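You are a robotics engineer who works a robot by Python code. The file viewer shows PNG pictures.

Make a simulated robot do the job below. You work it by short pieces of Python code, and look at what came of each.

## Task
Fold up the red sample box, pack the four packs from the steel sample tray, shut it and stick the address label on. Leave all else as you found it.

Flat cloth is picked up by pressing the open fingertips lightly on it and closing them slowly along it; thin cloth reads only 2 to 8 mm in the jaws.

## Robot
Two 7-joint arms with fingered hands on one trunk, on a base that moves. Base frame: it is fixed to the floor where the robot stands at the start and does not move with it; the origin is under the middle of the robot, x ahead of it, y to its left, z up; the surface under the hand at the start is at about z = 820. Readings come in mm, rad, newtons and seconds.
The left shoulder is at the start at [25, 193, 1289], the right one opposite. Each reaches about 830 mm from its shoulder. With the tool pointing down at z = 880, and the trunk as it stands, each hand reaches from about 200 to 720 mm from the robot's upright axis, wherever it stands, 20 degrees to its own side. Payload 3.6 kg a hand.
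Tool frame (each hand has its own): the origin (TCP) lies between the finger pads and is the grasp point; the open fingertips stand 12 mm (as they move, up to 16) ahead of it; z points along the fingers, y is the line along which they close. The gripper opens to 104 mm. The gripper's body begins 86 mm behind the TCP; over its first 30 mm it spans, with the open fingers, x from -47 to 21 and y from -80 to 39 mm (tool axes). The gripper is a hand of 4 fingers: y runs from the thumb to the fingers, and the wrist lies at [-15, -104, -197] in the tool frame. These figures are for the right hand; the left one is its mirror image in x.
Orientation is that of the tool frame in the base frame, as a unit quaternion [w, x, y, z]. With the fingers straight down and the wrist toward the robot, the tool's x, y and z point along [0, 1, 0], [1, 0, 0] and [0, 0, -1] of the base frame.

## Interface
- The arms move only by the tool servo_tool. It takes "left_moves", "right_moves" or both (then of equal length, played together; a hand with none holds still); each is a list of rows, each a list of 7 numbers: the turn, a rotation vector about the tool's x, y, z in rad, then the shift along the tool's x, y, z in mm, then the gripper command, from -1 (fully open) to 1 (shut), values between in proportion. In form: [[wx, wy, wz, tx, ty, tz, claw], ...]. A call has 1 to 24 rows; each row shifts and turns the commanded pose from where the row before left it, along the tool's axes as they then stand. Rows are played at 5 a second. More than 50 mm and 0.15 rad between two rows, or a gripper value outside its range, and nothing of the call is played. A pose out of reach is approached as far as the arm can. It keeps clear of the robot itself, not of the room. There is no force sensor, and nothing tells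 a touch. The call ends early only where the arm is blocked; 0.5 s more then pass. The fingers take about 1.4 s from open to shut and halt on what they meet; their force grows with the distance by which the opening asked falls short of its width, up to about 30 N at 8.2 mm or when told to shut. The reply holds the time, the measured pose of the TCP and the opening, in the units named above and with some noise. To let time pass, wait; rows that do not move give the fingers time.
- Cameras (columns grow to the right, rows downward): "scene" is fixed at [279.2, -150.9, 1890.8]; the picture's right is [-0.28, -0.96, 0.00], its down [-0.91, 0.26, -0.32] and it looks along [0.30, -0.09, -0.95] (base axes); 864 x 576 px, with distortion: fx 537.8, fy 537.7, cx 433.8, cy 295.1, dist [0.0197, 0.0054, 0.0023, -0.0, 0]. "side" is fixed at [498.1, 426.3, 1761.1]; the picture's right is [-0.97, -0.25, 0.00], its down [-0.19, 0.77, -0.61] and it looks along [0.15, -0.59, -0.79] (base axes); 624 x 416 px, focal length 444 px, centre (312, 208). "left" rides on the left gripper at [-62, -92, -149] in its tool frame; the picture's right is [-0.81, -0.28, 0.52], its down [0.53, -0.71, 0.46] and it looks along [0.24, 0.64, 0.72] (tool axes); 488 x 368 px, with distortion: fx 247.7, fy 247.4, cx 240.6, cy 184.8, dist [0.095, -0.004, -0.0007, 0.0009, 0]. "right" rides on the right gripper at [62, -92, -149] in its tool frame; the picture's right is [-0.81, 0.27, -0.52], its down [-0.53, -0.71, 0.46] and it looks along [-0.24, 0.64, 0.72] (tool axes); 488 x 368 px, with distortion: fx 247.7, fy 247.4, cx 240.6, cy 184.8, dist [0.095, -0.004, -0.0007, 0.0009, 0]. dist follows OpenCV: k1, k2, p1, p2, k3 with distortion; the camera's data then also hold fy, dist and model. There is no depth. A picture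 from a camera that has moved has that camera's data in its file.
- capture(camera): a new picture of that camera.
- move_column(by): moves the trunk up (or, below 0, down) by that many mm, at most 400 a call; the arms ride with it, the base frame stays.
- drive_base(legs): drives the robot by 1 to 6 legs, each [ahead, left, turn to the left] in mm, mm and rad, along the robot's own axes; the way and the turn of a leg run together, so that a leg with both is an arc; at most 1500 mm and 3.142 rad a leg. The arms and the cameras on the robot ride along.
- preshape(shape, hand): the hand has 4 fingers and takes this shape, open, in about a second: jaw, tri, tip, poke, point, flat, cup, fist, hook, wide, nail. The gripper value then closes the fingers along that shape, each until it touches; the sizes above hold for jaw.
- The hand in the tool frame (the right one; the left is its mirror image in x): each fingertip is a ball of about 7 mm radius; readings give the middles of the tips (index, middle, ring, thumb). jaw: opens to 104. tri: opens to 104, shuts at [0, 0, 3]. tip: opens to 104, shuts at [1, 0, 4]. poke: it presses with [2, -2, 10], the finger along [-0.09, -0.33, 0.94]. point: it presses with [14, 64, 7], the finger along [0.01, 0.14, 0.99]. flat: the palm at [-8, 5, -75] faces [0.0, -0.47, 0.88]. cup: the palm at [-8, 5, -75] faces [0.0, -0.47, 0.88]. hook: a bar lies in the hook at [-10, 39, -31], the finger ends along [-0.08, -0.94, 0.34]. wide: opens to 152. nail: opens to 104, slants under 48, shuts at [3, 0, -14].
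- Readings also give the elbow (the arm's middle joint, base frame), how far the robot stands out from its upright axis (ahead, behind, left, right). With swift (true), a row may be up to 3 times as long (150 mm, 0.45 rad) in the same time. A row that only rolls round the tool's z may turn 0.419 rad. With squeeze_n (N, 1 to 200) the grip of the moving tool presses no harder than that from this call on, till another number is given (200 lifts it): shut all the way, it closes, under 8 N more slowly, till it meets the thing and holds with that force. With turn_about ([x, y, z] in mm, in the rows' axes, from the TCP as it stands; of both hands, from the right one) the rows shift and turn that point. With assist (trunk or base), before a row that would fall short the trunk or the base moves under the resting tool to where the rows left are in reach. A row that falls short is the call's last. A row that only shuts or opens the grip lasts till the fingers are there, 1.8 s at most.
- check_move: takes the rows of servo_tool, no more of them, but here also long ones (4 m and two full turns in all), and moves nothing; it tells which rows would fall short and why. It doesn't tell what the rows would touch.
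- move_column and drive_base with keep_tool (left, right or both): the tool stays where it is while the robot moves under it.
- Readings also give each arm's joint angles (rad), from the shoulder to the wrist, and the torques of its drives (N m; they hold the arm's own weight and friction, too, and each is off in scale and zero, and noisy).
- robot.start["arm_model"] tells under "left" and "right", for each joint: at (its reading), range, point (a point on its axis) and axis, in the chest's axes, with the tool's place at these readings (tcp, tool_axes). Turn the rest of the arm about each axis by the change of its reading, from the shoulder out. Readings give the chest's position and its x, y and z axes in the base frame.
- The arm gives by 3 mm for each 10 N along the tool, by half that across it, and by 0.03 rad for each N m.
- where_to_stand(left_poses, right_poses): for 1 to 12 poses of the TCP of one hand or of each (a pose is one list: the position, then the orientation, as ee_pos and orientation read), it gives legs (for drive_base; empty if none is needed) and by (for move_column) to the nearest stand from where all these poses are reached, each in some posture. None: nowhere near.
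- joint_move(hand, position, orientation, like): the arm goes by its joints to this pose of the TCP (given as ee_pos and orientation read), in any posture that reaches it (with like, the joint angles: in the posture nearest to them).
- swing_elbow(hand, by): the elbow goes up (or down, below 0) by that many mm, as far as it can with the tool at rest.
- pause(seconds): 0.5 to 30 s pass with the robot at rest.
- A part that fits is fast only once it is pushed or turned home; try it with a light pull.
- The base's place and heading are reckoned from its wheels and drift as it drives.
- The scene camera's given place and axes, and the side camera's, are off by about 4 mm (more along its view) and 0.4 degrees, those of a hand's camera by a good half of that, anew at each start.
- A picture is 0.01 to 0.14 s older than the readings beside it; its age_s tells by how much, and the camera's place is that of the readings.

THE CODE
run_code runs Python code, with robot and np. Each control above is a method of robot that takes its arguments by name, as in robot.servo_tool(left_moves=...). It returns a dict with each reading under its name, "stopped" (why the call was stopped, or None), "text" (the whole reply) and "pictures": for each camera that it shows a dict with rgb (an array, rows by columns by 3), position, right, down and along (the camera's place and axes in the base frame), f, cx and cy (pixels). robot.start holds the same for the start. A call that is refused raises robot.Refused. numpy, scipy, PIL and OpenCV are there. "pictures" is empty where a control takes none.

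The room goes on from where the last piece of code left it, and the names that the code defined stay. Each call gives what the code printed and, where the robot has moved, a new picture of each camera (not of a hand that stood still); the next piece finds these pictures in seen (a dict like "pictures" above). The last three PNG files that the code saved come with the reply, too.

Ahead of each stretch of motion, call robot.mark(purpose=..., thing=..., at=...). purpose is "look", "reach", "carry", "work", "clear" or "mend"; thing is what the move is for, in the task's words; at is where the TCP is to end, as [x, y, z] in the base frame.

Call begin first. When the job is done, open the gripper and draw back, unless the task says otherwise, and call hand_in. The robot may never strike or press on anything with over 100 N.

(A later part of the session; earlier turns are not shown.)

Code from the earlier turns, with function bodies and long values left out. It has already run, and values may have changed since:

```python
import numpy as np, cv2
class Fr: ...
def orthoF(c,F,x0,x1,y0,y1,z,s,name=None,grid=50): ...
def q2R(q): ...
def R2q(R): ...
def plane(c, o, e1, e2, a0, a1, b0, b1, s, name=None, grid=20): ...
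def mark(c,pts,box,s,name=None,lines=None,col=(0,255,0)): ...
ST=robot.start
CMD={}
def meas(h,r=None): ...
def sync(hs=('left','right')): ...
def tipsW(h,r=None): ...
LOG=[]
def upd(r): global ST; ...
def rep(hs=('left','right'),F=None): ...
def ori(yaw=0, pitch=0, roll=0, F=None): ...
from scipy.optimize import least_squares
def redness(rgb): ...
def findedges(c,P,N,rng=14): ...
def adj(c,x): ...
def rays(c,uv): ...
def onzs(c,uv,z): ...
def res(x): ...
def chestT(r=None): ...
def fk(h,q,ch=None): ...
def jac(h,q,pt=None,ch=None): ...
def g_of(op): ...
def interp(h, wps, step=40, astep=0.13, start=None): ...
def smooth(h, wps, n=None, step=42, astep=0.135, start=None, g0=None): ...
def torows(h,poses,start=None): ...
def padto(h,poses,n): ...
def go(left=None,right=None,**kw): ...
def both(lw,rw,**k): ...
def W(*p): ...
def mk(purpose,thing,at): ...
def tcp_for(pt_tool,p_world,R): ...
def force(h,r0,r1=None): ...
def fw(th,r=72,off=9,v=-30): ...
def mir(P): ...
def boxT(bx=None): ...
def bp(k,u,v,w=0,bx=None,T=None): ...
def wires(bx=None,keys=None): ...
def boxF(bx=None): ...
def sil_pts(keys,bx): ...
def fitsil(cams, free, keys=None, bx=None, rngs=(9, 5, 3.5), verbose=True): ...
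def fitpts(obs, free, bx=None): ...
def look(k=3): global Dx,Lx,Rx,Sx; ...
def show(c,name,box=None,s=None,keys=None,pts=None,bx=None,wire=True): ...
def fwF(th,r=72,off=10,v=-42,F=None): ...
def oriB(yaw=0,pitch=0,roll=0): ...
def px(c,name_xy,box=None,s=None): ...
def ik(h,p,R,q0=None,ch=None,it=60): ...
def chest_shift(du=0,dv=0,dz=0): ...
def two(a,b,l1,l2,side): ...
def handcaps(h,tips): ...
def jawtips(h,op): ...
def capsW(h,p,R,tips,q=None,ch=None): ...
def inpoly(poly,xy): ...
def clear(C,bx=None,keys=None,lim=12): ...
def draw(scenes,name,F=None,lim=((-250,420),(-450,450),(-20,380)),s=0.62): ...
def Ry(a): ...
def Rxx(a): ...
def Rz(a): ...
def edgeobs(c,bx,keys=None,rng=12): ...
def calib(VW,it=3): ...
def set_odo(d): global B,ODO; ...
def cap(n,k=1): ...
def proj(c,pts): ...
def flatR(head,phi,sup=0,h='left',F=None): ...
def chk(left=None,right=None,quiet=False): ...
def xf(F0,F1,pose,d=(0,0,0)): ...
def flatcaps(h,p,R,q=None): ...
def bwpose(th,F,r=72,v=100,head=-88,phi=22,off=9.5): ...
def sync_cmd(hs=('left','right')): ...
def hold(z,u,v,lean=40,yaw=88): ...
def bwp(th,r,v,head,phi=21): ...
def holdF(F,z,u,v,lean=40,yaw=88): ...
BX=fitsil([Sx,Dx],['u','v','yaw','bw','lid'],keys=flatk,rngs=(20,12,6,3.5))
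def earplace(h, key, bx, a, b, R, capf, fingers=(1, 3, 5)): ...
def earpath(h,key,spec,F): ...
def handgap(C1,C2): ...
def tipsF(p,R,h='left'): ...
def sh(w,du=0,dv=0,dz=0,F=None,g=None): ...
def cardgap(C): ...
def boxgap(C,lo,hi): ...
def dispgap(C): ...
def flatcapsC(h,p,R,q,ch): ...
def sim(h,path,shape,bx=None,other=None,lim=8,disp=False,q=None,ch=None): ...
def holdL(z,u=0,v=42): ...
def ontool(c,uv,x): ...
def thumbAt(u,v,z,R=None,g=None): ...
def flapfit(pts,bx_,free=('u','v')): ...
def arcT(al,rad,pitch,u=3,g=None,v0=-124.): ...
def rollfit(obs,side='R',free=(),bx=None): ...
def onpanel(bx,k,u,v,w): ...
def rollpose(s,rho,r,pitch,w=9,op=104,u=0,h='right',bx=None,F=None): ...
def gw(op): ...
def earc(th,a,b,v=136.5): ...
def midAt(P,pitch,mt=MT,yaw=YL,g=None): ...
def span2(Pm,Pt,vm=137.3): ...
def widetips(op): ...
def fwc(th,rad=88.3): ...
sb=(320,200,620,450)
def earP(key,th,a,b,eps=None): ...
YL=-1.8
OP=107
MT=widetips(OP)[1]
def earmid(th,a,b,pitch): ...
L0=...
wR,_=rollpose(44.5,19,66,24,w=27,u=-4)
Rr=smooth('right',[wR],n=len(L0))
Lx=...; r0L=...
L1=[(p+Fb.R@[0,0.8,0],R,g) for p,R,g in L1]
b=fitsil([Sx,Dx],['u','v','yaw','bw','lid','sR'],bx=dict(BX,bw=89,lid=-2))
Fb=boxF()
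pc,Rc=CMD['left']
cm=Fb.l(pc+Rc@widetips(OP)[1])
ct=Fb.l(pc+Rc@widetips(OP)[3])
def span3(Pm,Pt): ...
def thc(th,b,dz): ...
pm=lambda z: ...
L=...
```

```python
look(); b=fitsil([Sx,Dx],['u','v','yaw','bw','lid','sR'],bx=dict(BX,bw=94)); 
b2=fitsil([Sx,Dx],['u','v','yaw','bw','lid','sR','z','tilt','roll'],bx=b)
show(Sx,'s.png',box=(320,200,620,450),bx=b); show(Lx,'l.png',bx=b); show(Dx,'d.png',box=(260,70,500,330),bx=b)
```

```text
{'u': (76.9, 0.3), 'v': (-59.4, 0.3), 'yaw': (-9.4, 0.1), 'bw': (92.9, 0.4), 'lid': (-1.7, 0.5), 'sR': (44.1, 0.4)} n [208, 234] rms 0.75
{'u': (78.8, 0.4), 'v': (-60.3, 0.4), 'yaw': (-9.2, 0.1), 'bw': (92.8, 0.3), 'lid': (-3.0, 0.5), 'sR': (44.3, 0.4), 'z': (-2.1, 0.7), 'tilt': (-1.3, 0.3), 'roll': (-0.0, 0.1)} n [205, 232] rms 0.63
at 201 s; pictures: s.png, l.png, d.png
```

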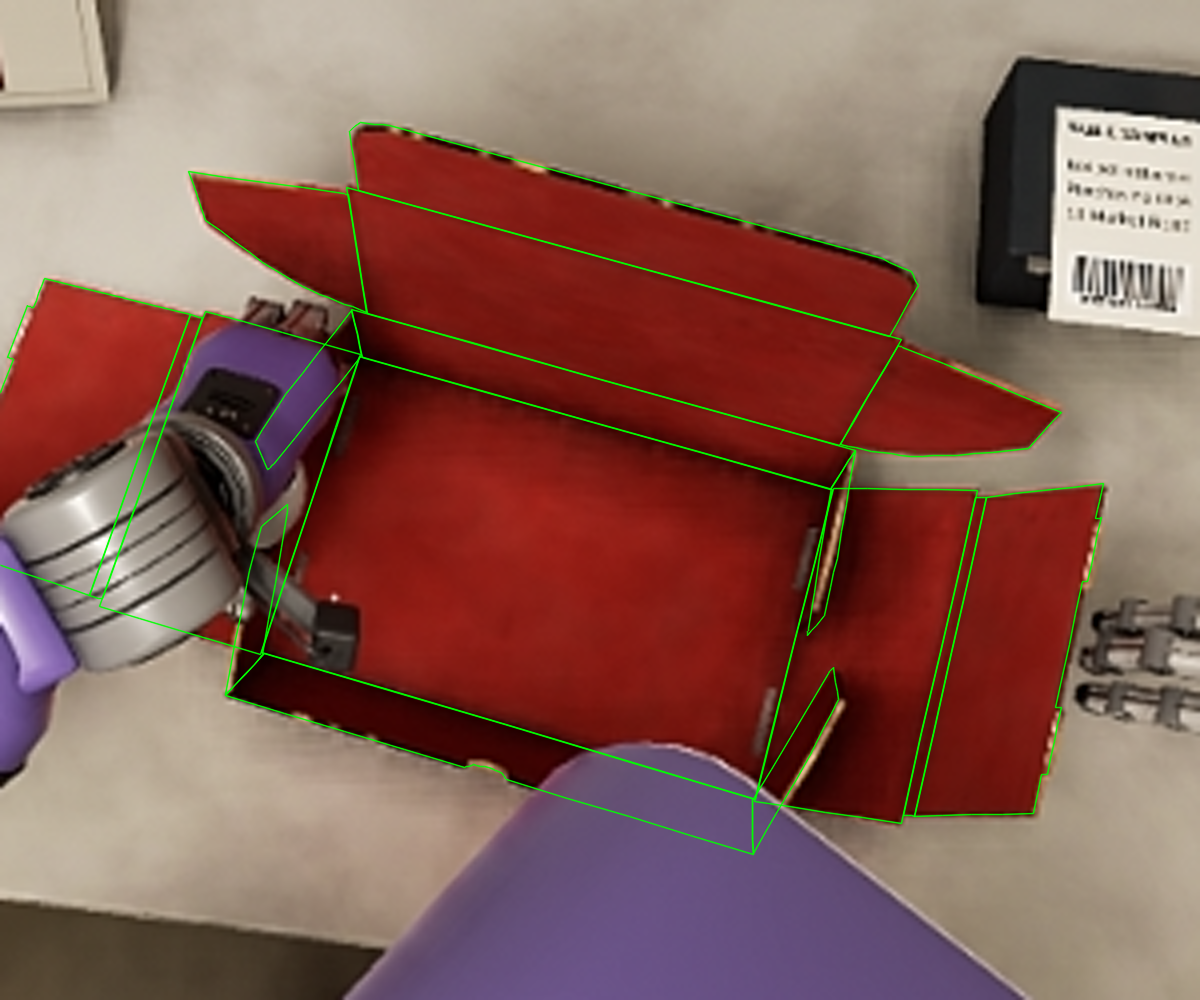

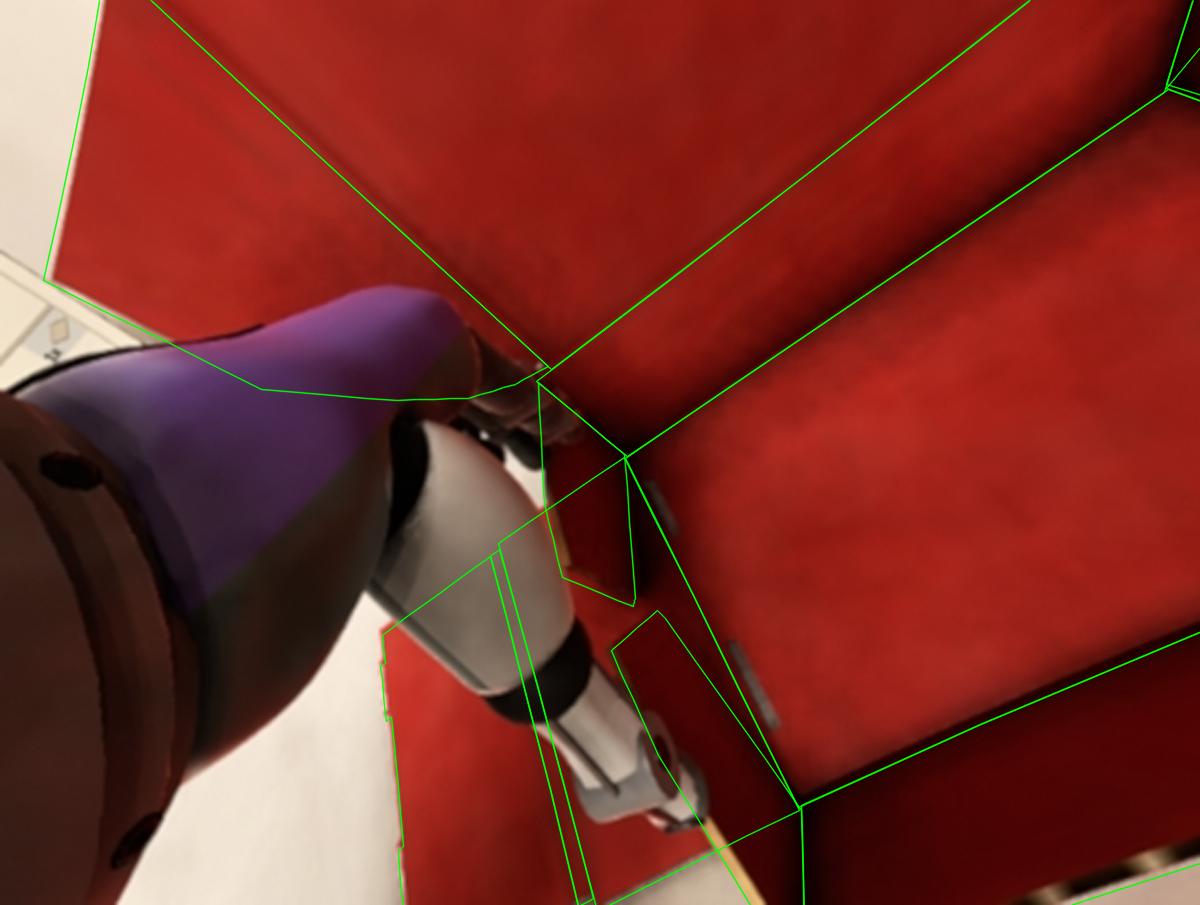

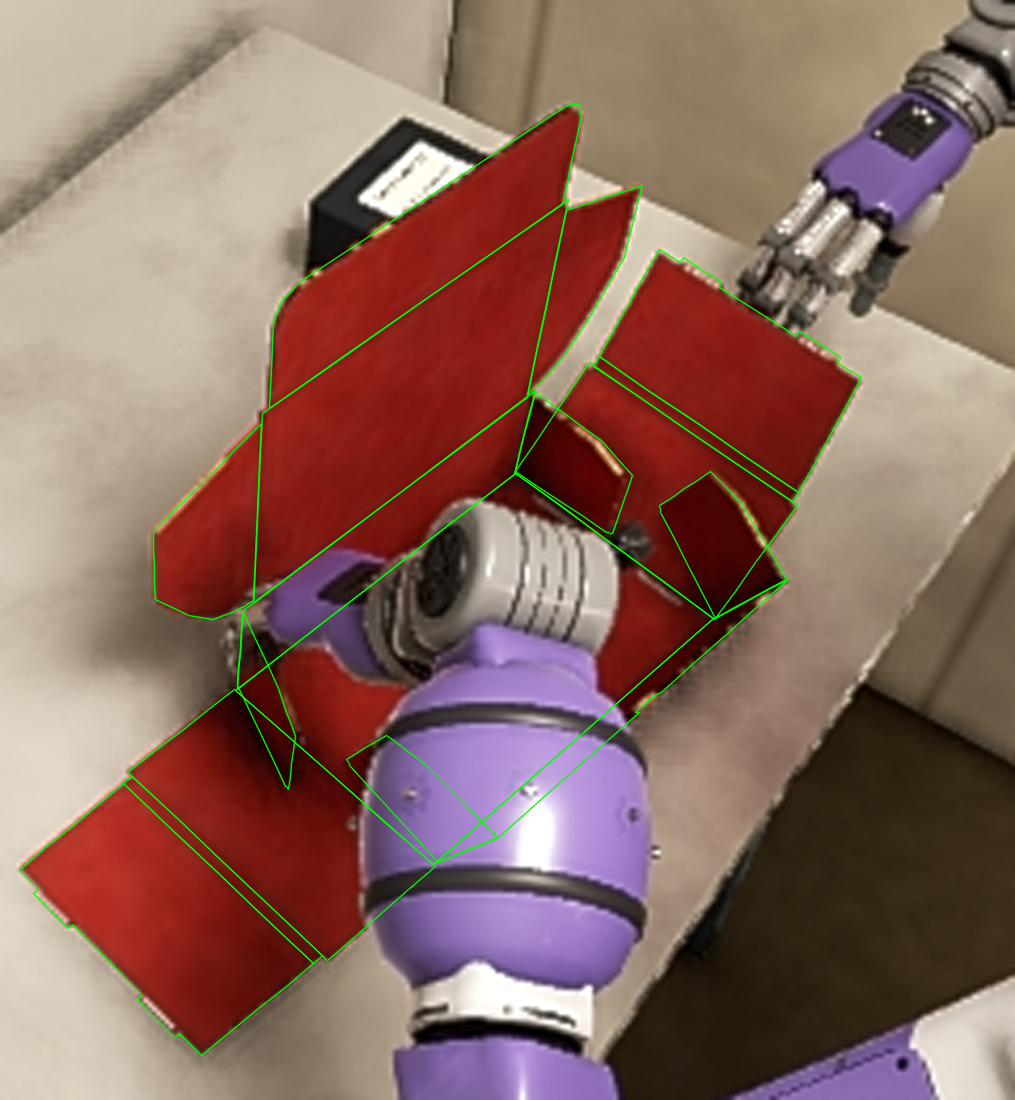

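```python
def twoforce(h,r0,r1,idx=(1,3),F=None):
    F=F or Fb; ch=chestT(r1); q=np.array(r1[h+'_joint angles']); p,R,pts,ax=fk(h,q,ch); T=p+np.array(r1[h+'_fingertips'])@R.T
    dt=np.array(r1[h+'_joint torques'])-np.array(r0[h+'_joint torques'])
    Jp=lambda P:np.cross(ax,P-pts)/1000@F.R
    Ja,Jb=Jp(T[idx[0]]),Jp(T[idx[1]]); A=np.c_[Ja[:,2],Jb[:,2],(Ja[:,:2]+Jb[:,:2])/2]
    w=np.array([1,1,1,1,5,5,5.]); x=np.linalg.lstsq(A*w[:,None],-dt*w,rcond=None)[0]; return x.round(1)
print(twoforce('left',r0L,LOG[-2]),twoforce('left',r0L,LOG[-1]))
print(r0L['left_joint angles'],r0L['left_joint torques'])
```

```text
[ 4.9  5.3 -1.6  0.7] [ 5.3 11.4  0.2  1.4]
[0.801, 0.476, -0.885, 1.792, 0.419, -1.374, 0.705] [13.16, 0.74, 5.42, 5.94, -0.26, 0.37, 0.13]
at 201 s; pictures: none, as the robot has not moved
```

```python
L=[]
ths=(66,68.5,71,73.5,76,78.5,81,83.5,86,88,88)
for th in ths:
    s=(th-64.3)/23.7; L.append(span3(pm(82.3)+[3.5*s,0,0],thc(th,46-3*s,5.8+1.2*s)))
print([(round(76*(1-g),1),Fb.l(p).round(1).tolist()) for p,R,g in L])
mk('work','red sample box: pull front wall upright',L[-1][0])
r=go(left=L[:6]); rep(('left',),Fb); print(force('left',r0L))
look(); b=fitsil([Sx,Dx],['u','v','yaw','bw','lid','fw'],bx=dict(BX,bw=91,fw=78)); show(Lx,'l.png',box=(160,110,400,368),bx=b,pts=tipsW('left')); show(Rx,'r.png',box=(140,40,340,200),bx=b,pts=tipsW('left'))
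```

```text
[(109.1, [-13.7, 127.1, 88.9]), (105.5, [-11.5, 127.1, 89.7]), (101.9, [-9.4, 127.1, 89.5]), (98.4, [-7.3, 127.1, 89.1]), (94.9, [-5.2, 127.1, 88.6]), (91.4, [-3.2, 127.1, 88.0]), (88.0, [-1.2, 127.1, 87.3]), (84.7, [0.8, 127.1, 86.6]), (81.4, [2.7, 127.1, 85.7]), (78.9, [4.2, 127.1, 85.0]), (78.9, [4.2, 127.1, 85.0])]
left tcp [ -3.8 130.8  93.7] err [-0.6  3.7  5.7] rot [ 0.2 -0.3  0.4] open 89.9 wide
   tips [[43.5, 123.7, 86.1], [45.3, 140.0, 88.7], [51.0, 156.4, 92.4], [-56.0, 133.3, 91.9]] tool [[-5.6, 47.7, 6.2], [10.7, 48.9, 3.6], [27.3, 53.9, -0.2], [0.8, -52.2, 3.3]]
   q [0.684, 0.559, -0.911, 1.95, 0.314, -1.356, 0.803] tau [7.76, 2.97, 2.16, 3.42, 0.13, 0.0, 0.13] elb [-308.  344.  253.]
t 202.8 base [146.8, -53.0, -0.41] chest [140.1, -49.9, 1307.4] [0.9029, -0.396, -0.1673]
[-3.2  1.3 13.6]
{'u': (76.3, 0.3), 'v': (-59.9, 0.3), 'yaw': (-9.4, 0.1), 'bw': (90.3, 0.4), 'lid': (-0.3, 0.6), 'fw': (77.7, 0.6)} n [191, 138] rms 0.85
at 204 s; pictures: scene, left, side, l.png, r.png
```

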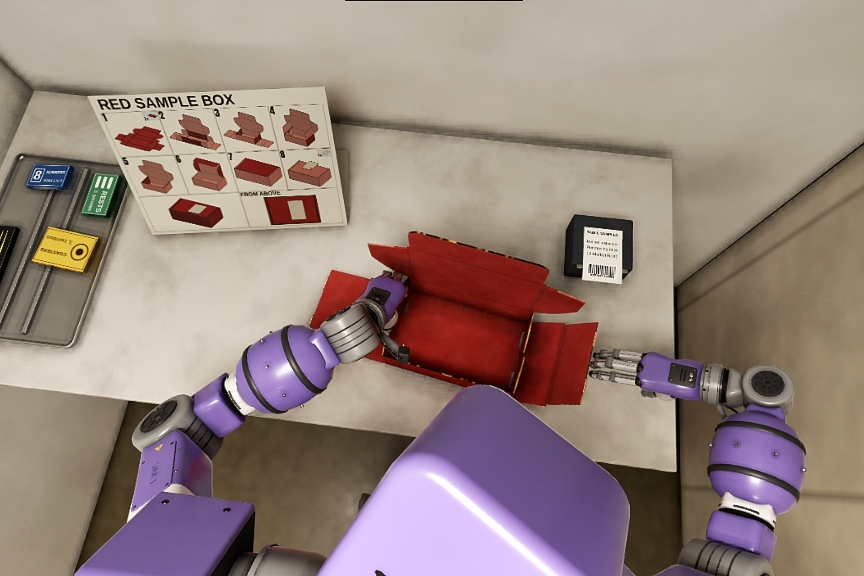

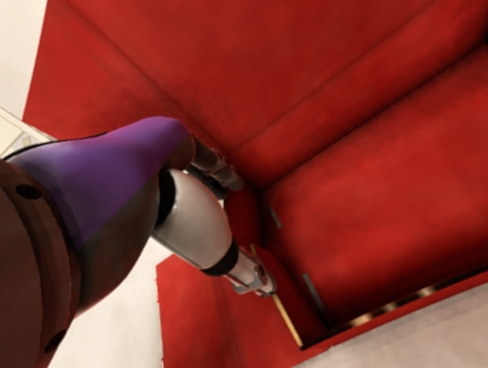

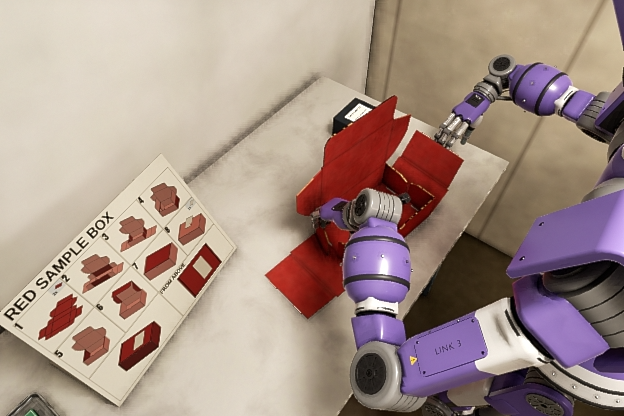

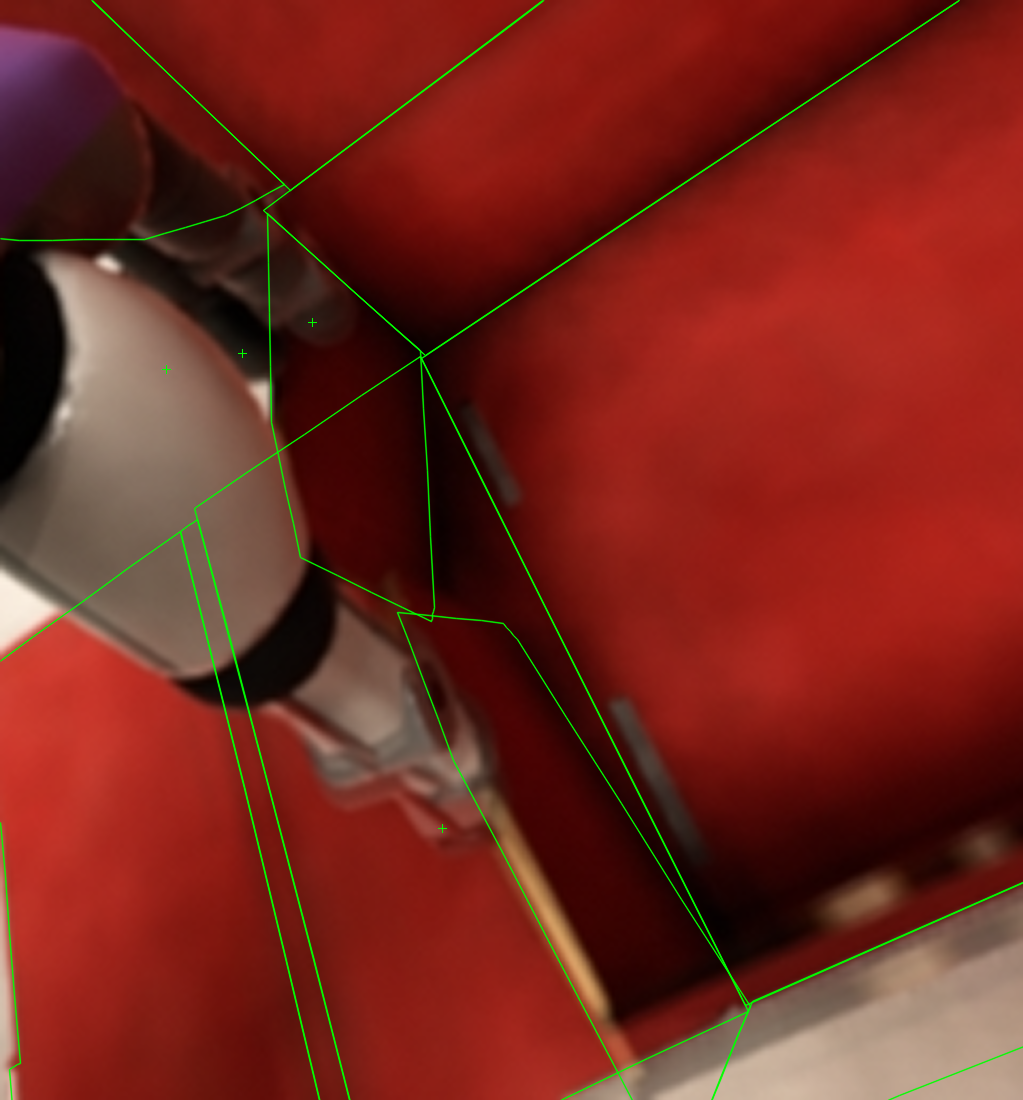

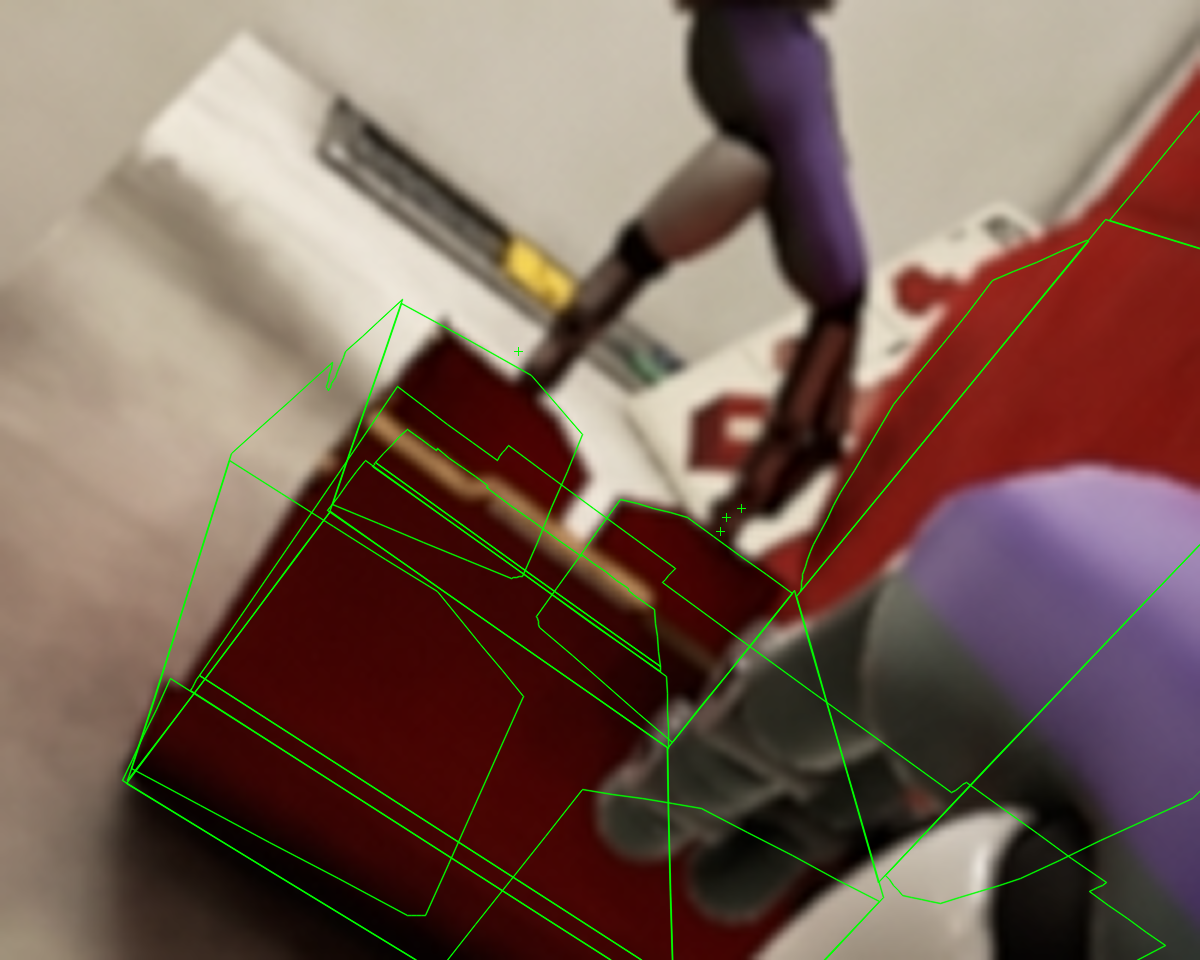

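```python
r=robot.capture(camera='left'); print([k for k in r]); 
if 'left_fingertips' in r: upd(r); rep(('left',),Fb)
look(); b=fitsil([Sx,Dx],['u','v','yaw','bw','lid','fw','sR'],bx=dict(BX,bw=91,fw=93,sR=42)); show(Lx,'l.png',bx=b); show(Rx,'r.png',box=(140,40,340,200),bx=b); show(Sx,'s.png',box=(320,200,620,450),bx=b)
```

```text
['stopped', 'text', 'taken', 'pictures']
{'u': (76.9, 0.3), 'v': (-59.6, 0.3), 'yaw': (-9.4, 0.1), 'bw': (92.9, 0.4), 'lid': (-1.6, 0.5), 'fw': (45.2, 50.0), 'sR': (42.4, 0.5)} n [185, 217] rms 0.72
at 204 s; pictures: l.png, r.png, s.png
```

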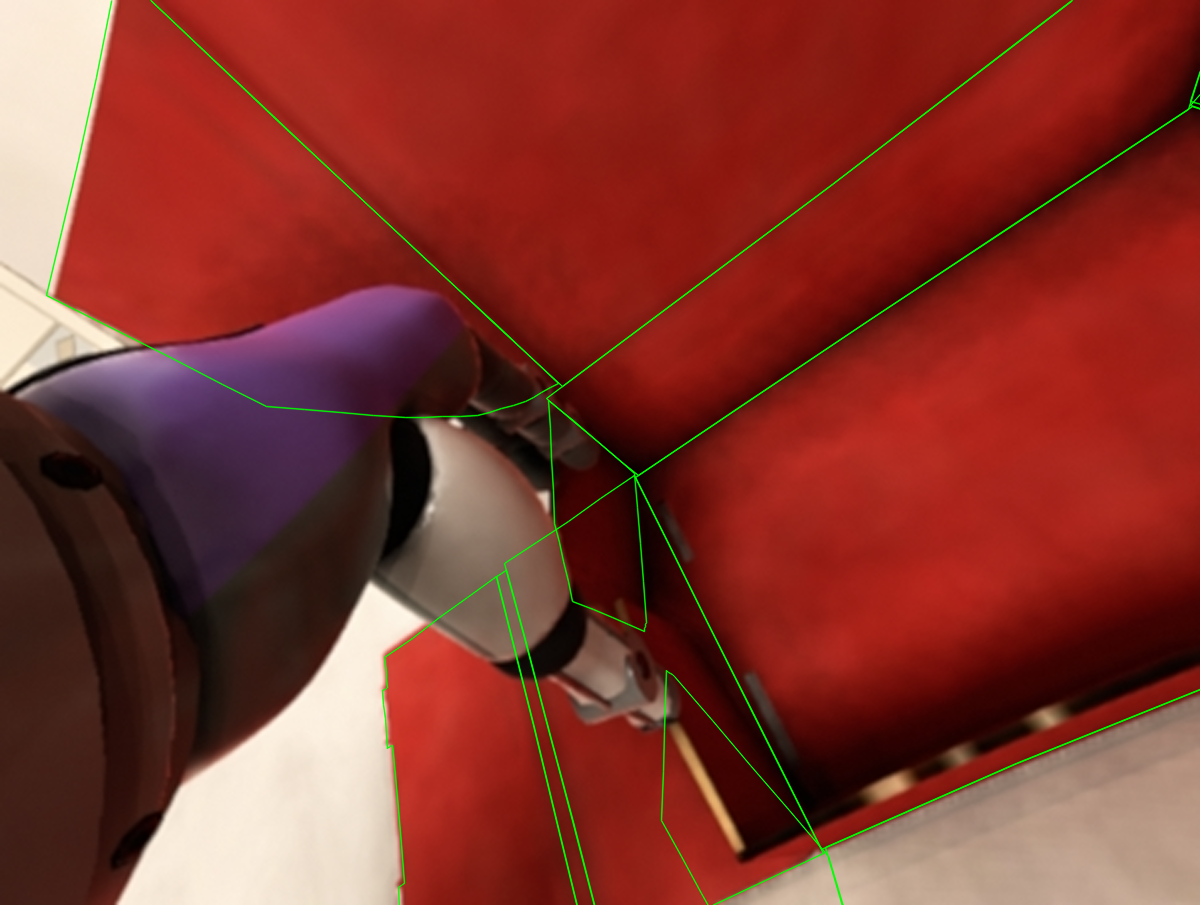

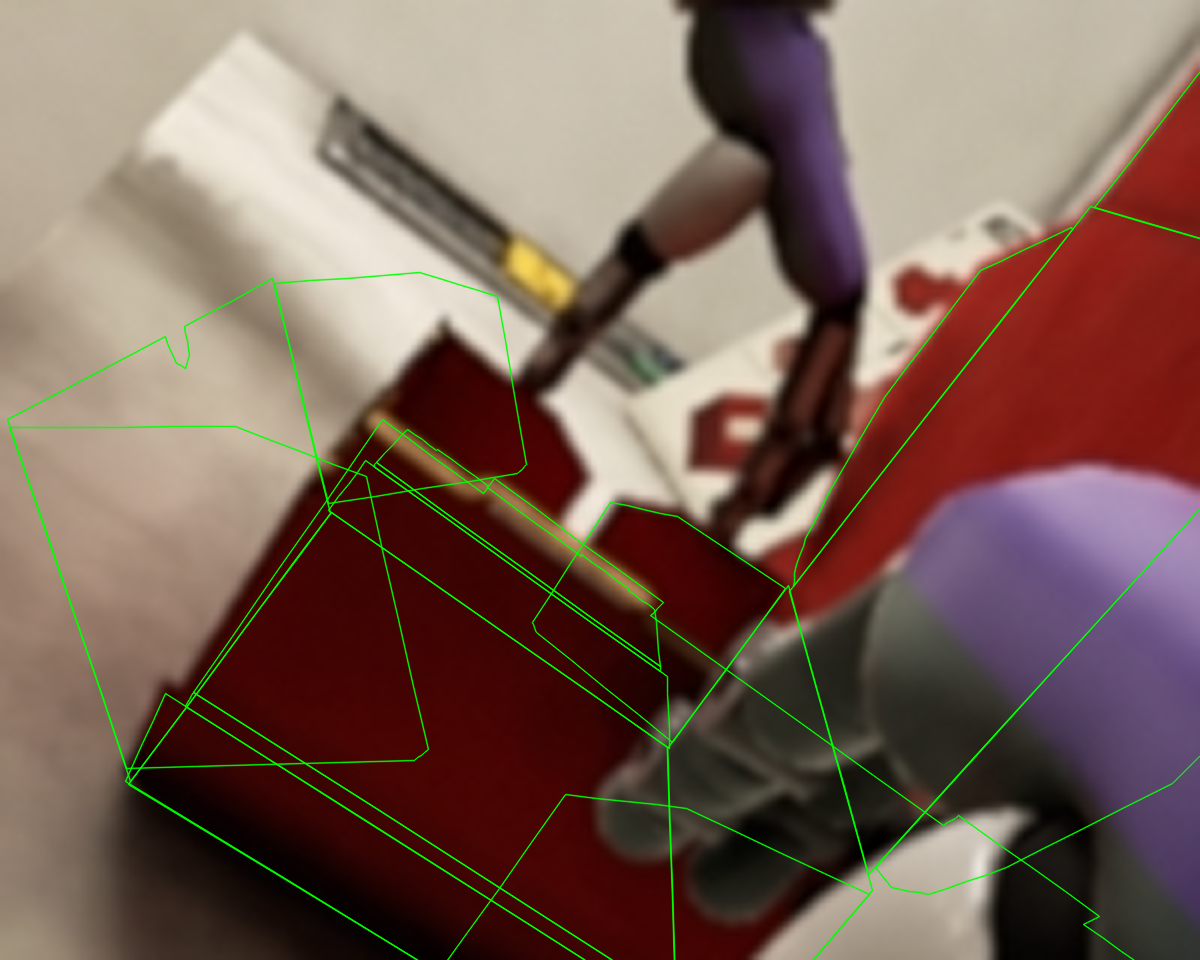

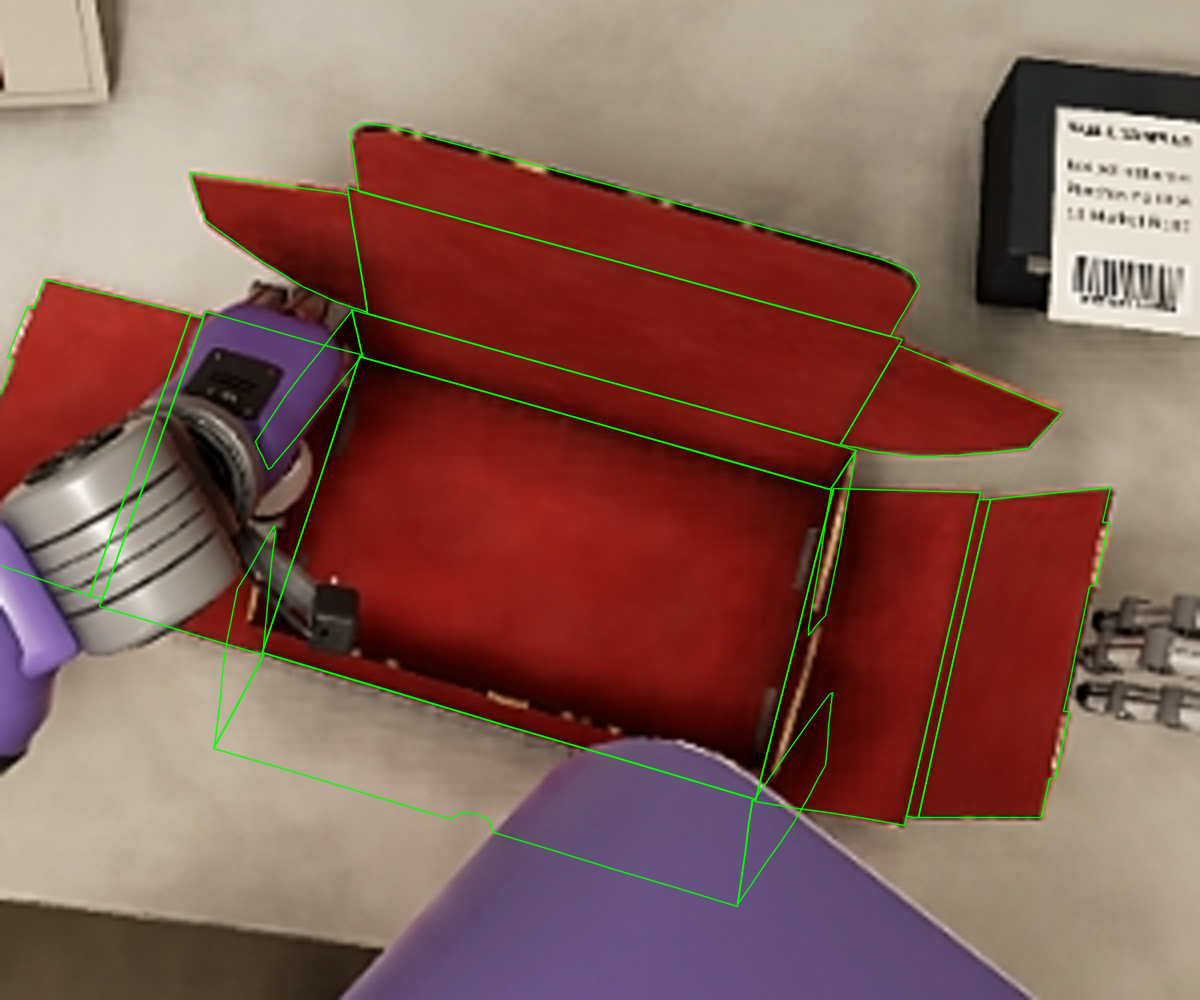

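```python
upd(robot.pause(seconds=0.5)); rep(('left',),Fb); print(force('left',r0L))
obs=[(Lx,'fw',(-165.5,126),px(Lx,(742,857))),(Lx,'efL',(-148,204),px(Lx,(620,601))),(Lx,'base',(-82,127.5),px(Lx,(822,851))),(Sx,'fw',(-165.5,10),px(Sx,(489,694),sb)),(Rx,'fw',(-165.5,126),px(Rx,(446,322),(140,40,340,200)))]
BX.update(u=76.9,v=-59.6,yaw=-9.4,bw=92.9,lid=-1.6,sR=42.4,efR=88,ebR=88)
b=fitpts(obs,['fw','efL'],bx=dict(BX,fw=92)); BX.update(b); Fb=boxF()
show(Lx,'l.png',bx=BX,pts=tipsW('left'))
```

```text
left tcp [ -3.5 131.2  93.5] err [-0.4  4.   5.5] rot [-0.1 -0.3  0.2] open 89.9 wide
   tips [[47.2, 123.1, 86.8], [45.6, 140.1, 88.4], [51.3, 156.5, 92.0], [-51.5, 134.1, 91.3]] tool [[-6.2, 51.2, 5.2], [10.7, 48.9, 3.6], [27.3, 53.9, -0.2], [1.2, -47.9, 3.7]]
   q [0.684, 0.562, -0.908, 1.948, 0.325, -1.349, 0.799] tau [8.15, 1.95, 2.52, 3.6, 0.13, -0.09, 0.11] elb [-306.  346.  254.]
t 204.8 base [146.8, -53.0, -0.41] chest [140.2, -50.0, 1307.4] [0.9029, -0.396, -0.1675]
[-2.2  1.1 12. ]
{'fw': 89.0, 'efL': 83.0} [-2.   1.1 -0.8 -1.  -0.5 -1.  -0.7 -0.7 -0.2  0.4]
at 205 s; pictures: scene, side, l.png
```

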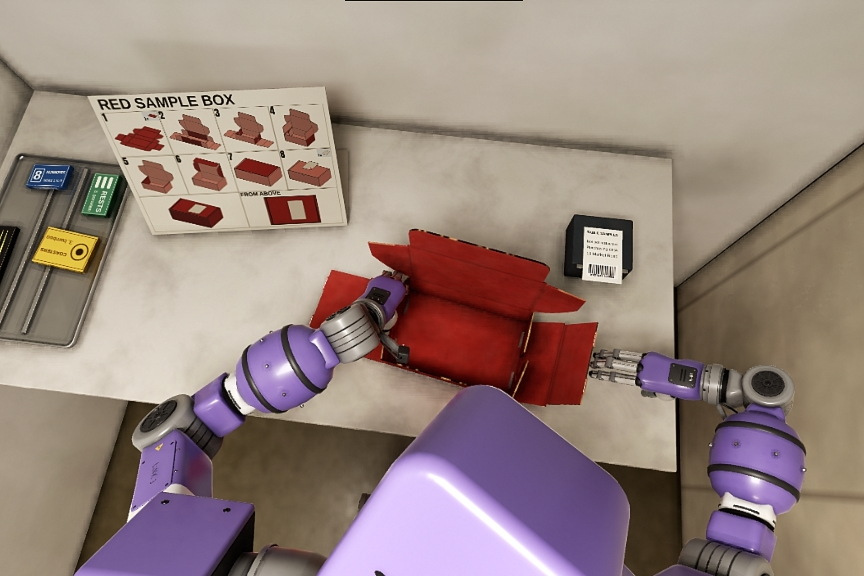

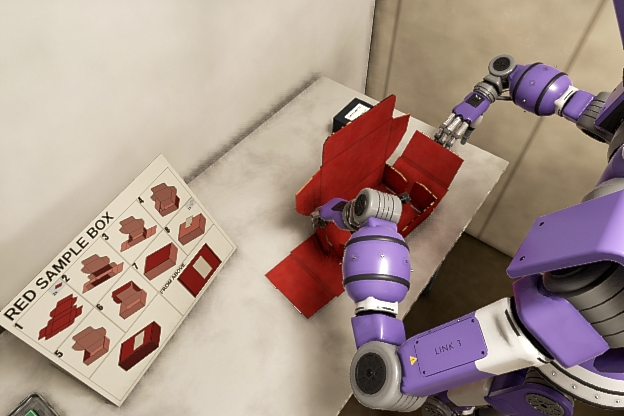

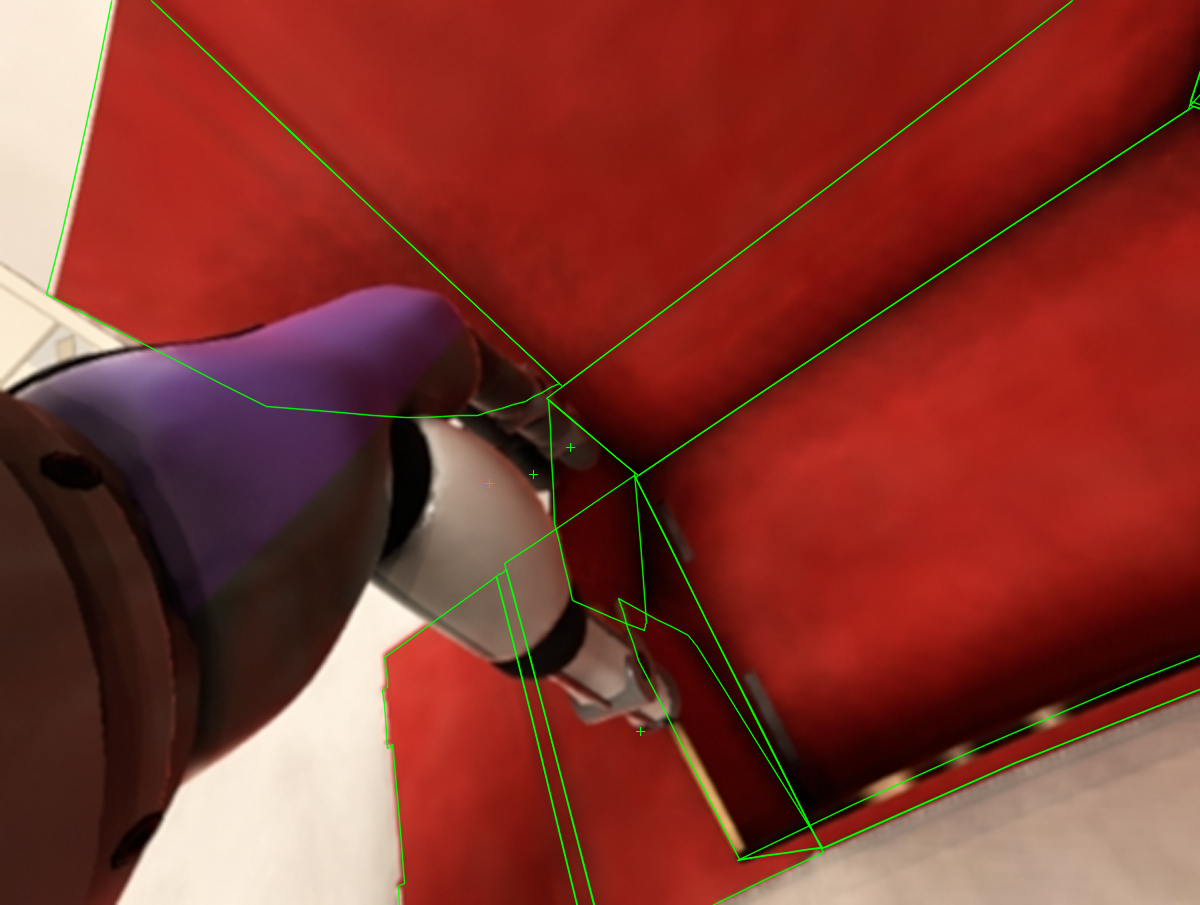

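```python
look(); b=fitsil([Sx,Dx],['u','v','yaw','bw','lid','sR']); 
show(Sx,'s.png',box=(490,270,620,420),bx=b); show(Lx,'l.png',bx=b); show(Rx,'r.png',bx=b)
```

```text
{'u': (76.7, 0.3), 'v': (-59.3, 0.3), 'yaw': (-9.4, 0.1), 'bw': (91.8, 0.4), 'lid': (-1.5, 0.5), 'sR': (42.7, 0.5)} n [195, 223] rms 0.72
at 205 s; pictures: s.png, l.png, r.png
```

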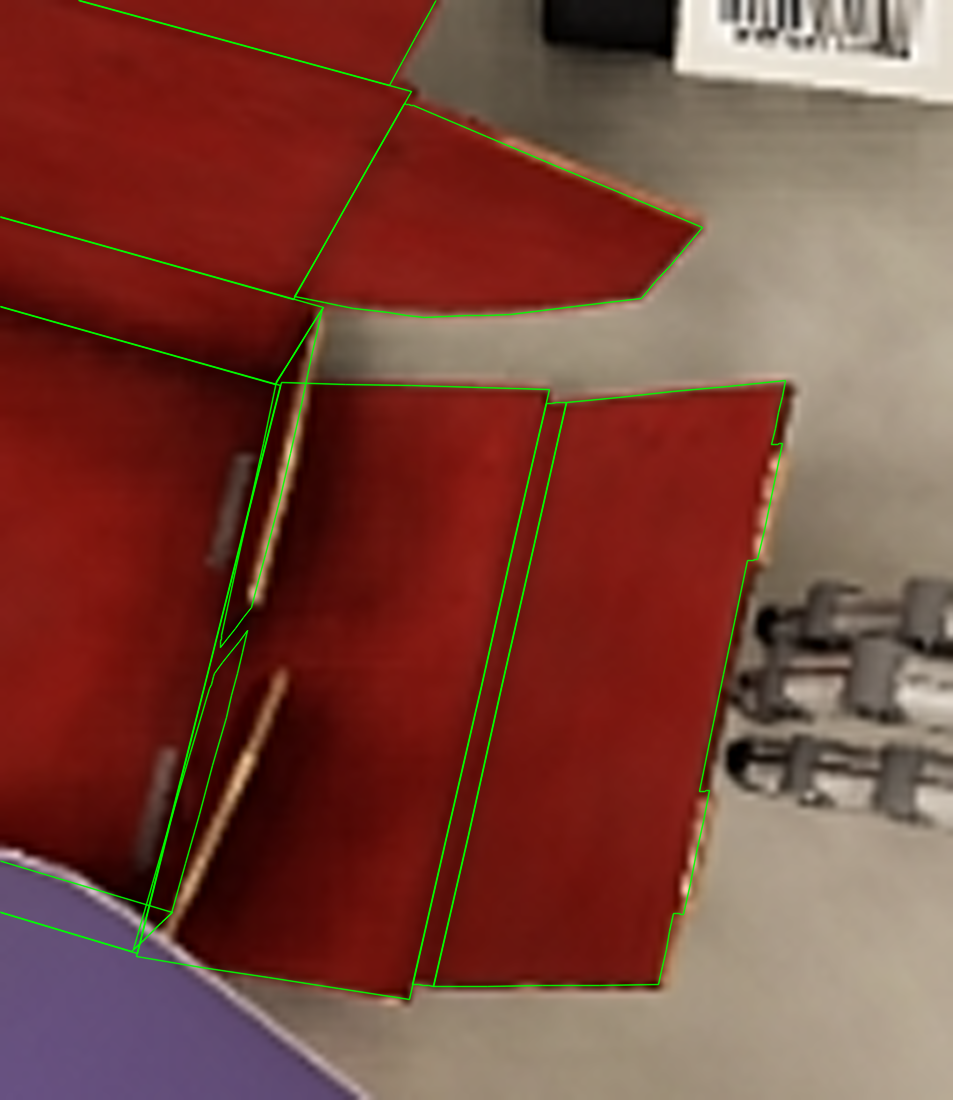

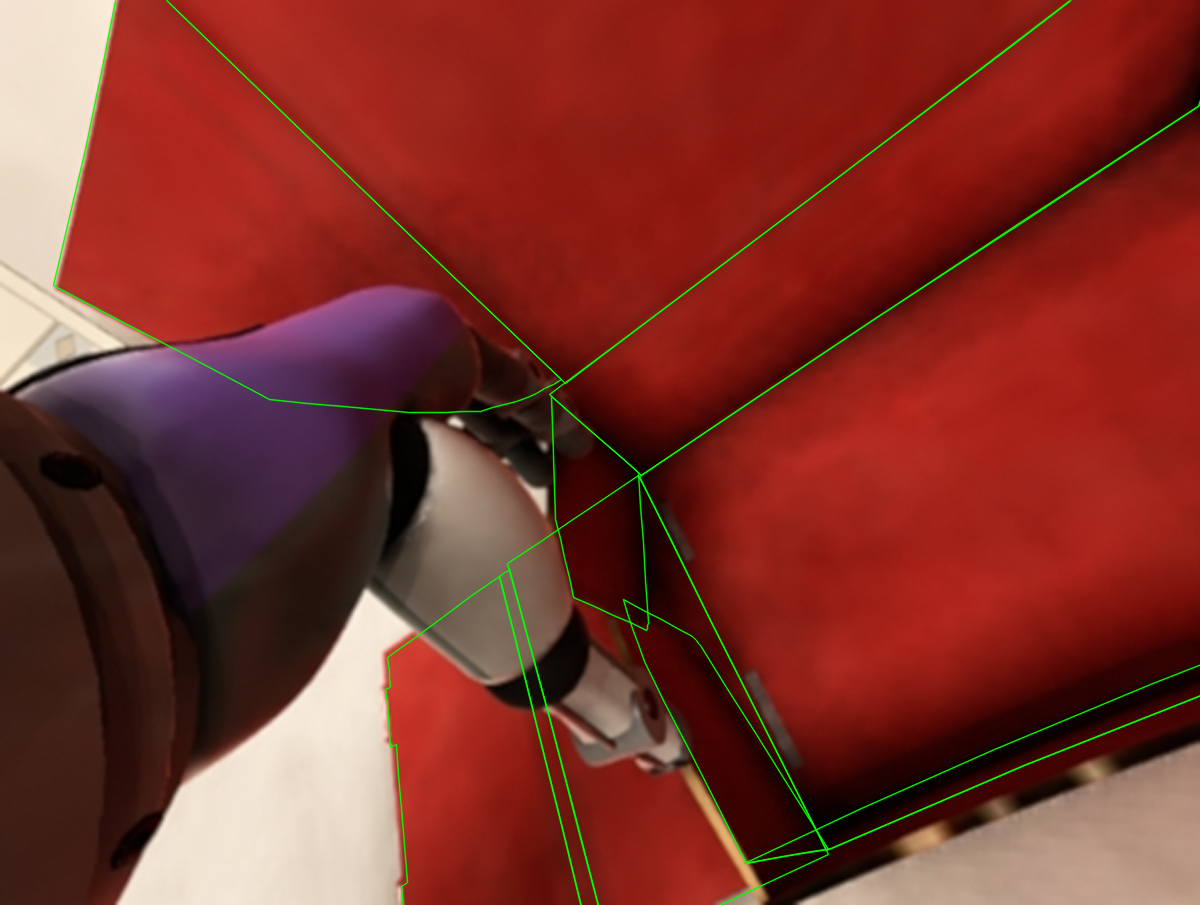

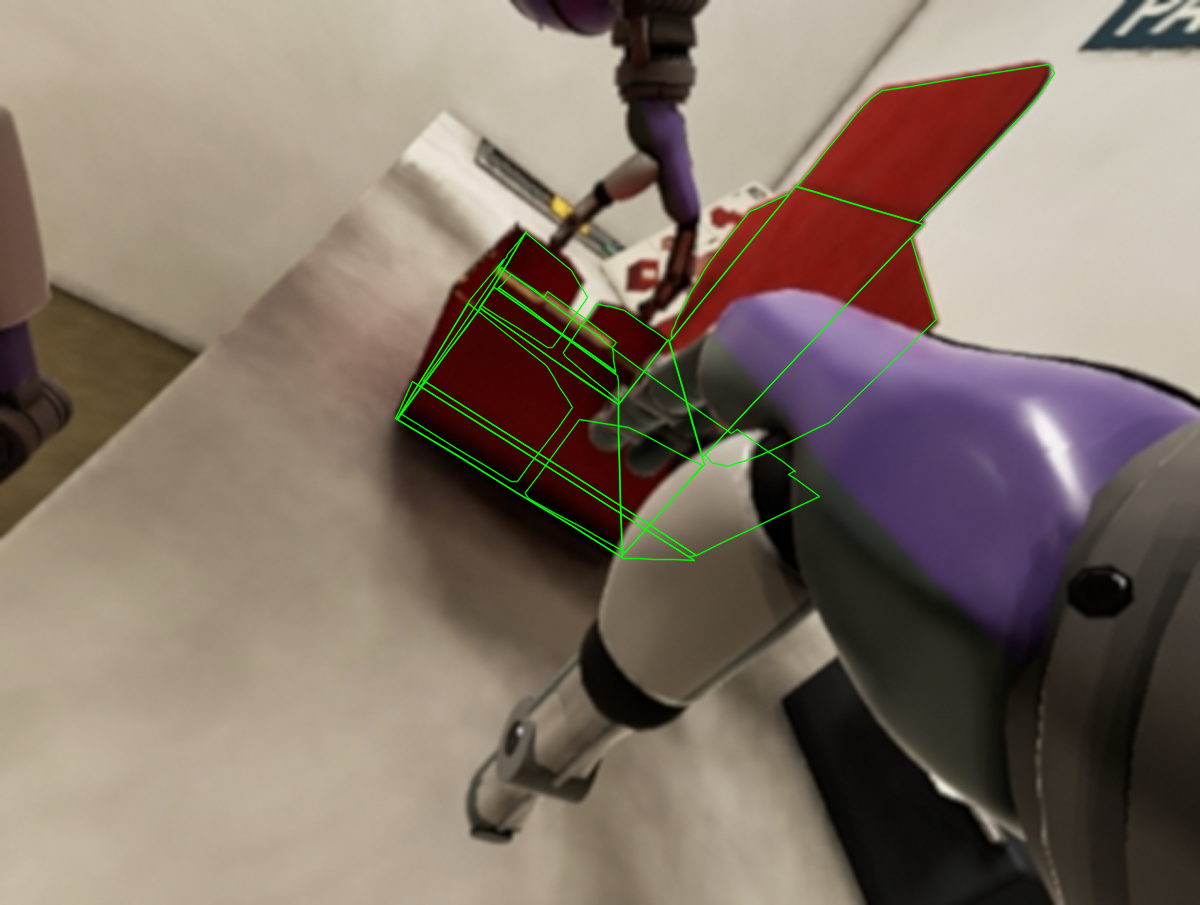

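```python
BX.update(u=76.7,v=-59.3,bw=90,lid=-1.5,sR=42.7,fw=86); Fb=boxF()
L=[span3(pm(82.3+1.2*s)+[2.1+4.5*s,0,0],thc(78.5+6.5*s,44.2-0.8*s,6.5)) for s in (0.33,0.67,1,1)]
print([(round(76*(1-g),1),Fb.l(p).round(1).tolist()) for p,R,g in L], Fb.l(CMD['left'][0]).round(1))
def rr(A): return 68-20*(A-62)/208
specA=[(42.7,19,24,16),(43,19,24,10),(46,19.5,23,9),(51,20,22,9),(56,20.5,21,9)]
RA=[rollpose(s,rho,rr(s+rho),pt,w=w,u=-4) for s,rho,pt,w in specA]
_=sim('right',[x[0] for x in RA],'jaw',bx=[x[1] for x in RA],lim=4)
mk('work','red sample box: raise right side wall',RA[-1][0][0])
r=go(left=L,right=[x[0] for x in RA]); rep(('left','right'),Fb); print(force('left',r0L))
look(); b=fitsil([Sx,Dx],['u','v','yaw','bw','lid','sR'],bx=dict(BX,sR=56,tR=10,iR=10)); 
show(Sx,'s.png',box=(360,230,620,420),bx=b); show(Lx,'l.png',bx=b); show(Rx,'r.png',bx=b)
```

```text
[(89.8, [-1.0, 127.1, 87.6]), (88.1, [1.4, 127.1, 87.3]), (86.4, [3.6, 127.1, 86.8]), (86.4, [3.6, 127.1, 86.8])] [ -3.6 127.7  88. ]
0 [[4.0, -241.0, 117.0], [-7.0, -351.0, 71.0]] ik 0 q4 1.19 {}  
1 [[4.0, -235.0, 121.0], [-7.0, -345.0, 74.0]] ik 0 q4 1.22 {'iR/i2': 0, 'iR/m2': -2, 'iR/r2': -1}  
2 [[4.0, -227.0, 127.0], [-7.0, -338.0, 82.0]] ik 0 q4 1.28 {'iR/i2': -1, 'iR/m2': -2, 'iR/r2': -2}  
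3 [[4.0, -215.0, 135.0], [-7.0, -326.0, 92.0]] ik 0 q4 1.36 {'iR/i2': 0, 'iR/m2': -1, 'iR/r2': -1}  
4 [[4.0, -203.0, 141.0], [-7.0, -314.0, 101.0]] ik 0 q4 1.43 {'iR/i2': 0, 'iR/m2': -1, 'iR/r2': -1}  
left tcp [  4.9 127.2  91.6] err [1.3 0.1 4.8] rot [-0.  -0.7  0.1] open 84.9 wide
   tips [[52.5, 119.8, 88.0], [50.0, 137.1, 89.8], [56.9, 153.5, 93.1], [-41.5, 128.8, 87.5]] tool [[-5.6, 47.8, 4.7], [11.6, 44.6, 2.8], [28.3, 51.0, -0.4], [-0.2, -46.5, 3.1]]
   q [0.672, 0.559, -0.913, 1.943, 0.274, -1.304, 0.808] tau [8.14, 2.27, 1.9, 3.68, 0.51, -0.34, -0.06] elb [-310.  343.  252.]
right tcp [  -5.  -261.7  121.5] err [ 1.5 -2.6 -2.5] rot [ 0.1 -0.3 -0. ] open 101.3 jaw
   tips [[-11.2, -206.7, 139.7], [6.2, -204.7, 139.2], [22.9, -206.3, 143.0], [-4.6, -316.6, 99.0]] tool [[6.1, 57.8, 2.8], [-11.3, 59.5, 4.1], [-28.0, 59.4, 0.0], [-0.4, -59.4, 1.2]]
   q [0.311, 0.843, -0.021, 1.414, 1.848, -1.532, -1.527] tau [9.04, 10.66, 5.25, 4.17, 1.14, -0.05, 0.0] elb [-281. -424.  280.]
t 206.7 base [146.8, -53.0, -0.41] chest [140.2, -50.0, 1307.4] [0.9029, -0.396, -0.1673]
[ 0.1  0.6 10.7]
{'u': (76.4, 0.3), 'v': (-59.5, 0.3), 'yaw': (-9.4, 0.1), 'bw': (87.6, 0.4), 'lid': (-1.5, 0.5), 'sR': (57.2, 0.2)} n [219, 213] rms 0.69
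at 207 s; pictures: scene, right, left, side, s.png, l.png, r.png
```

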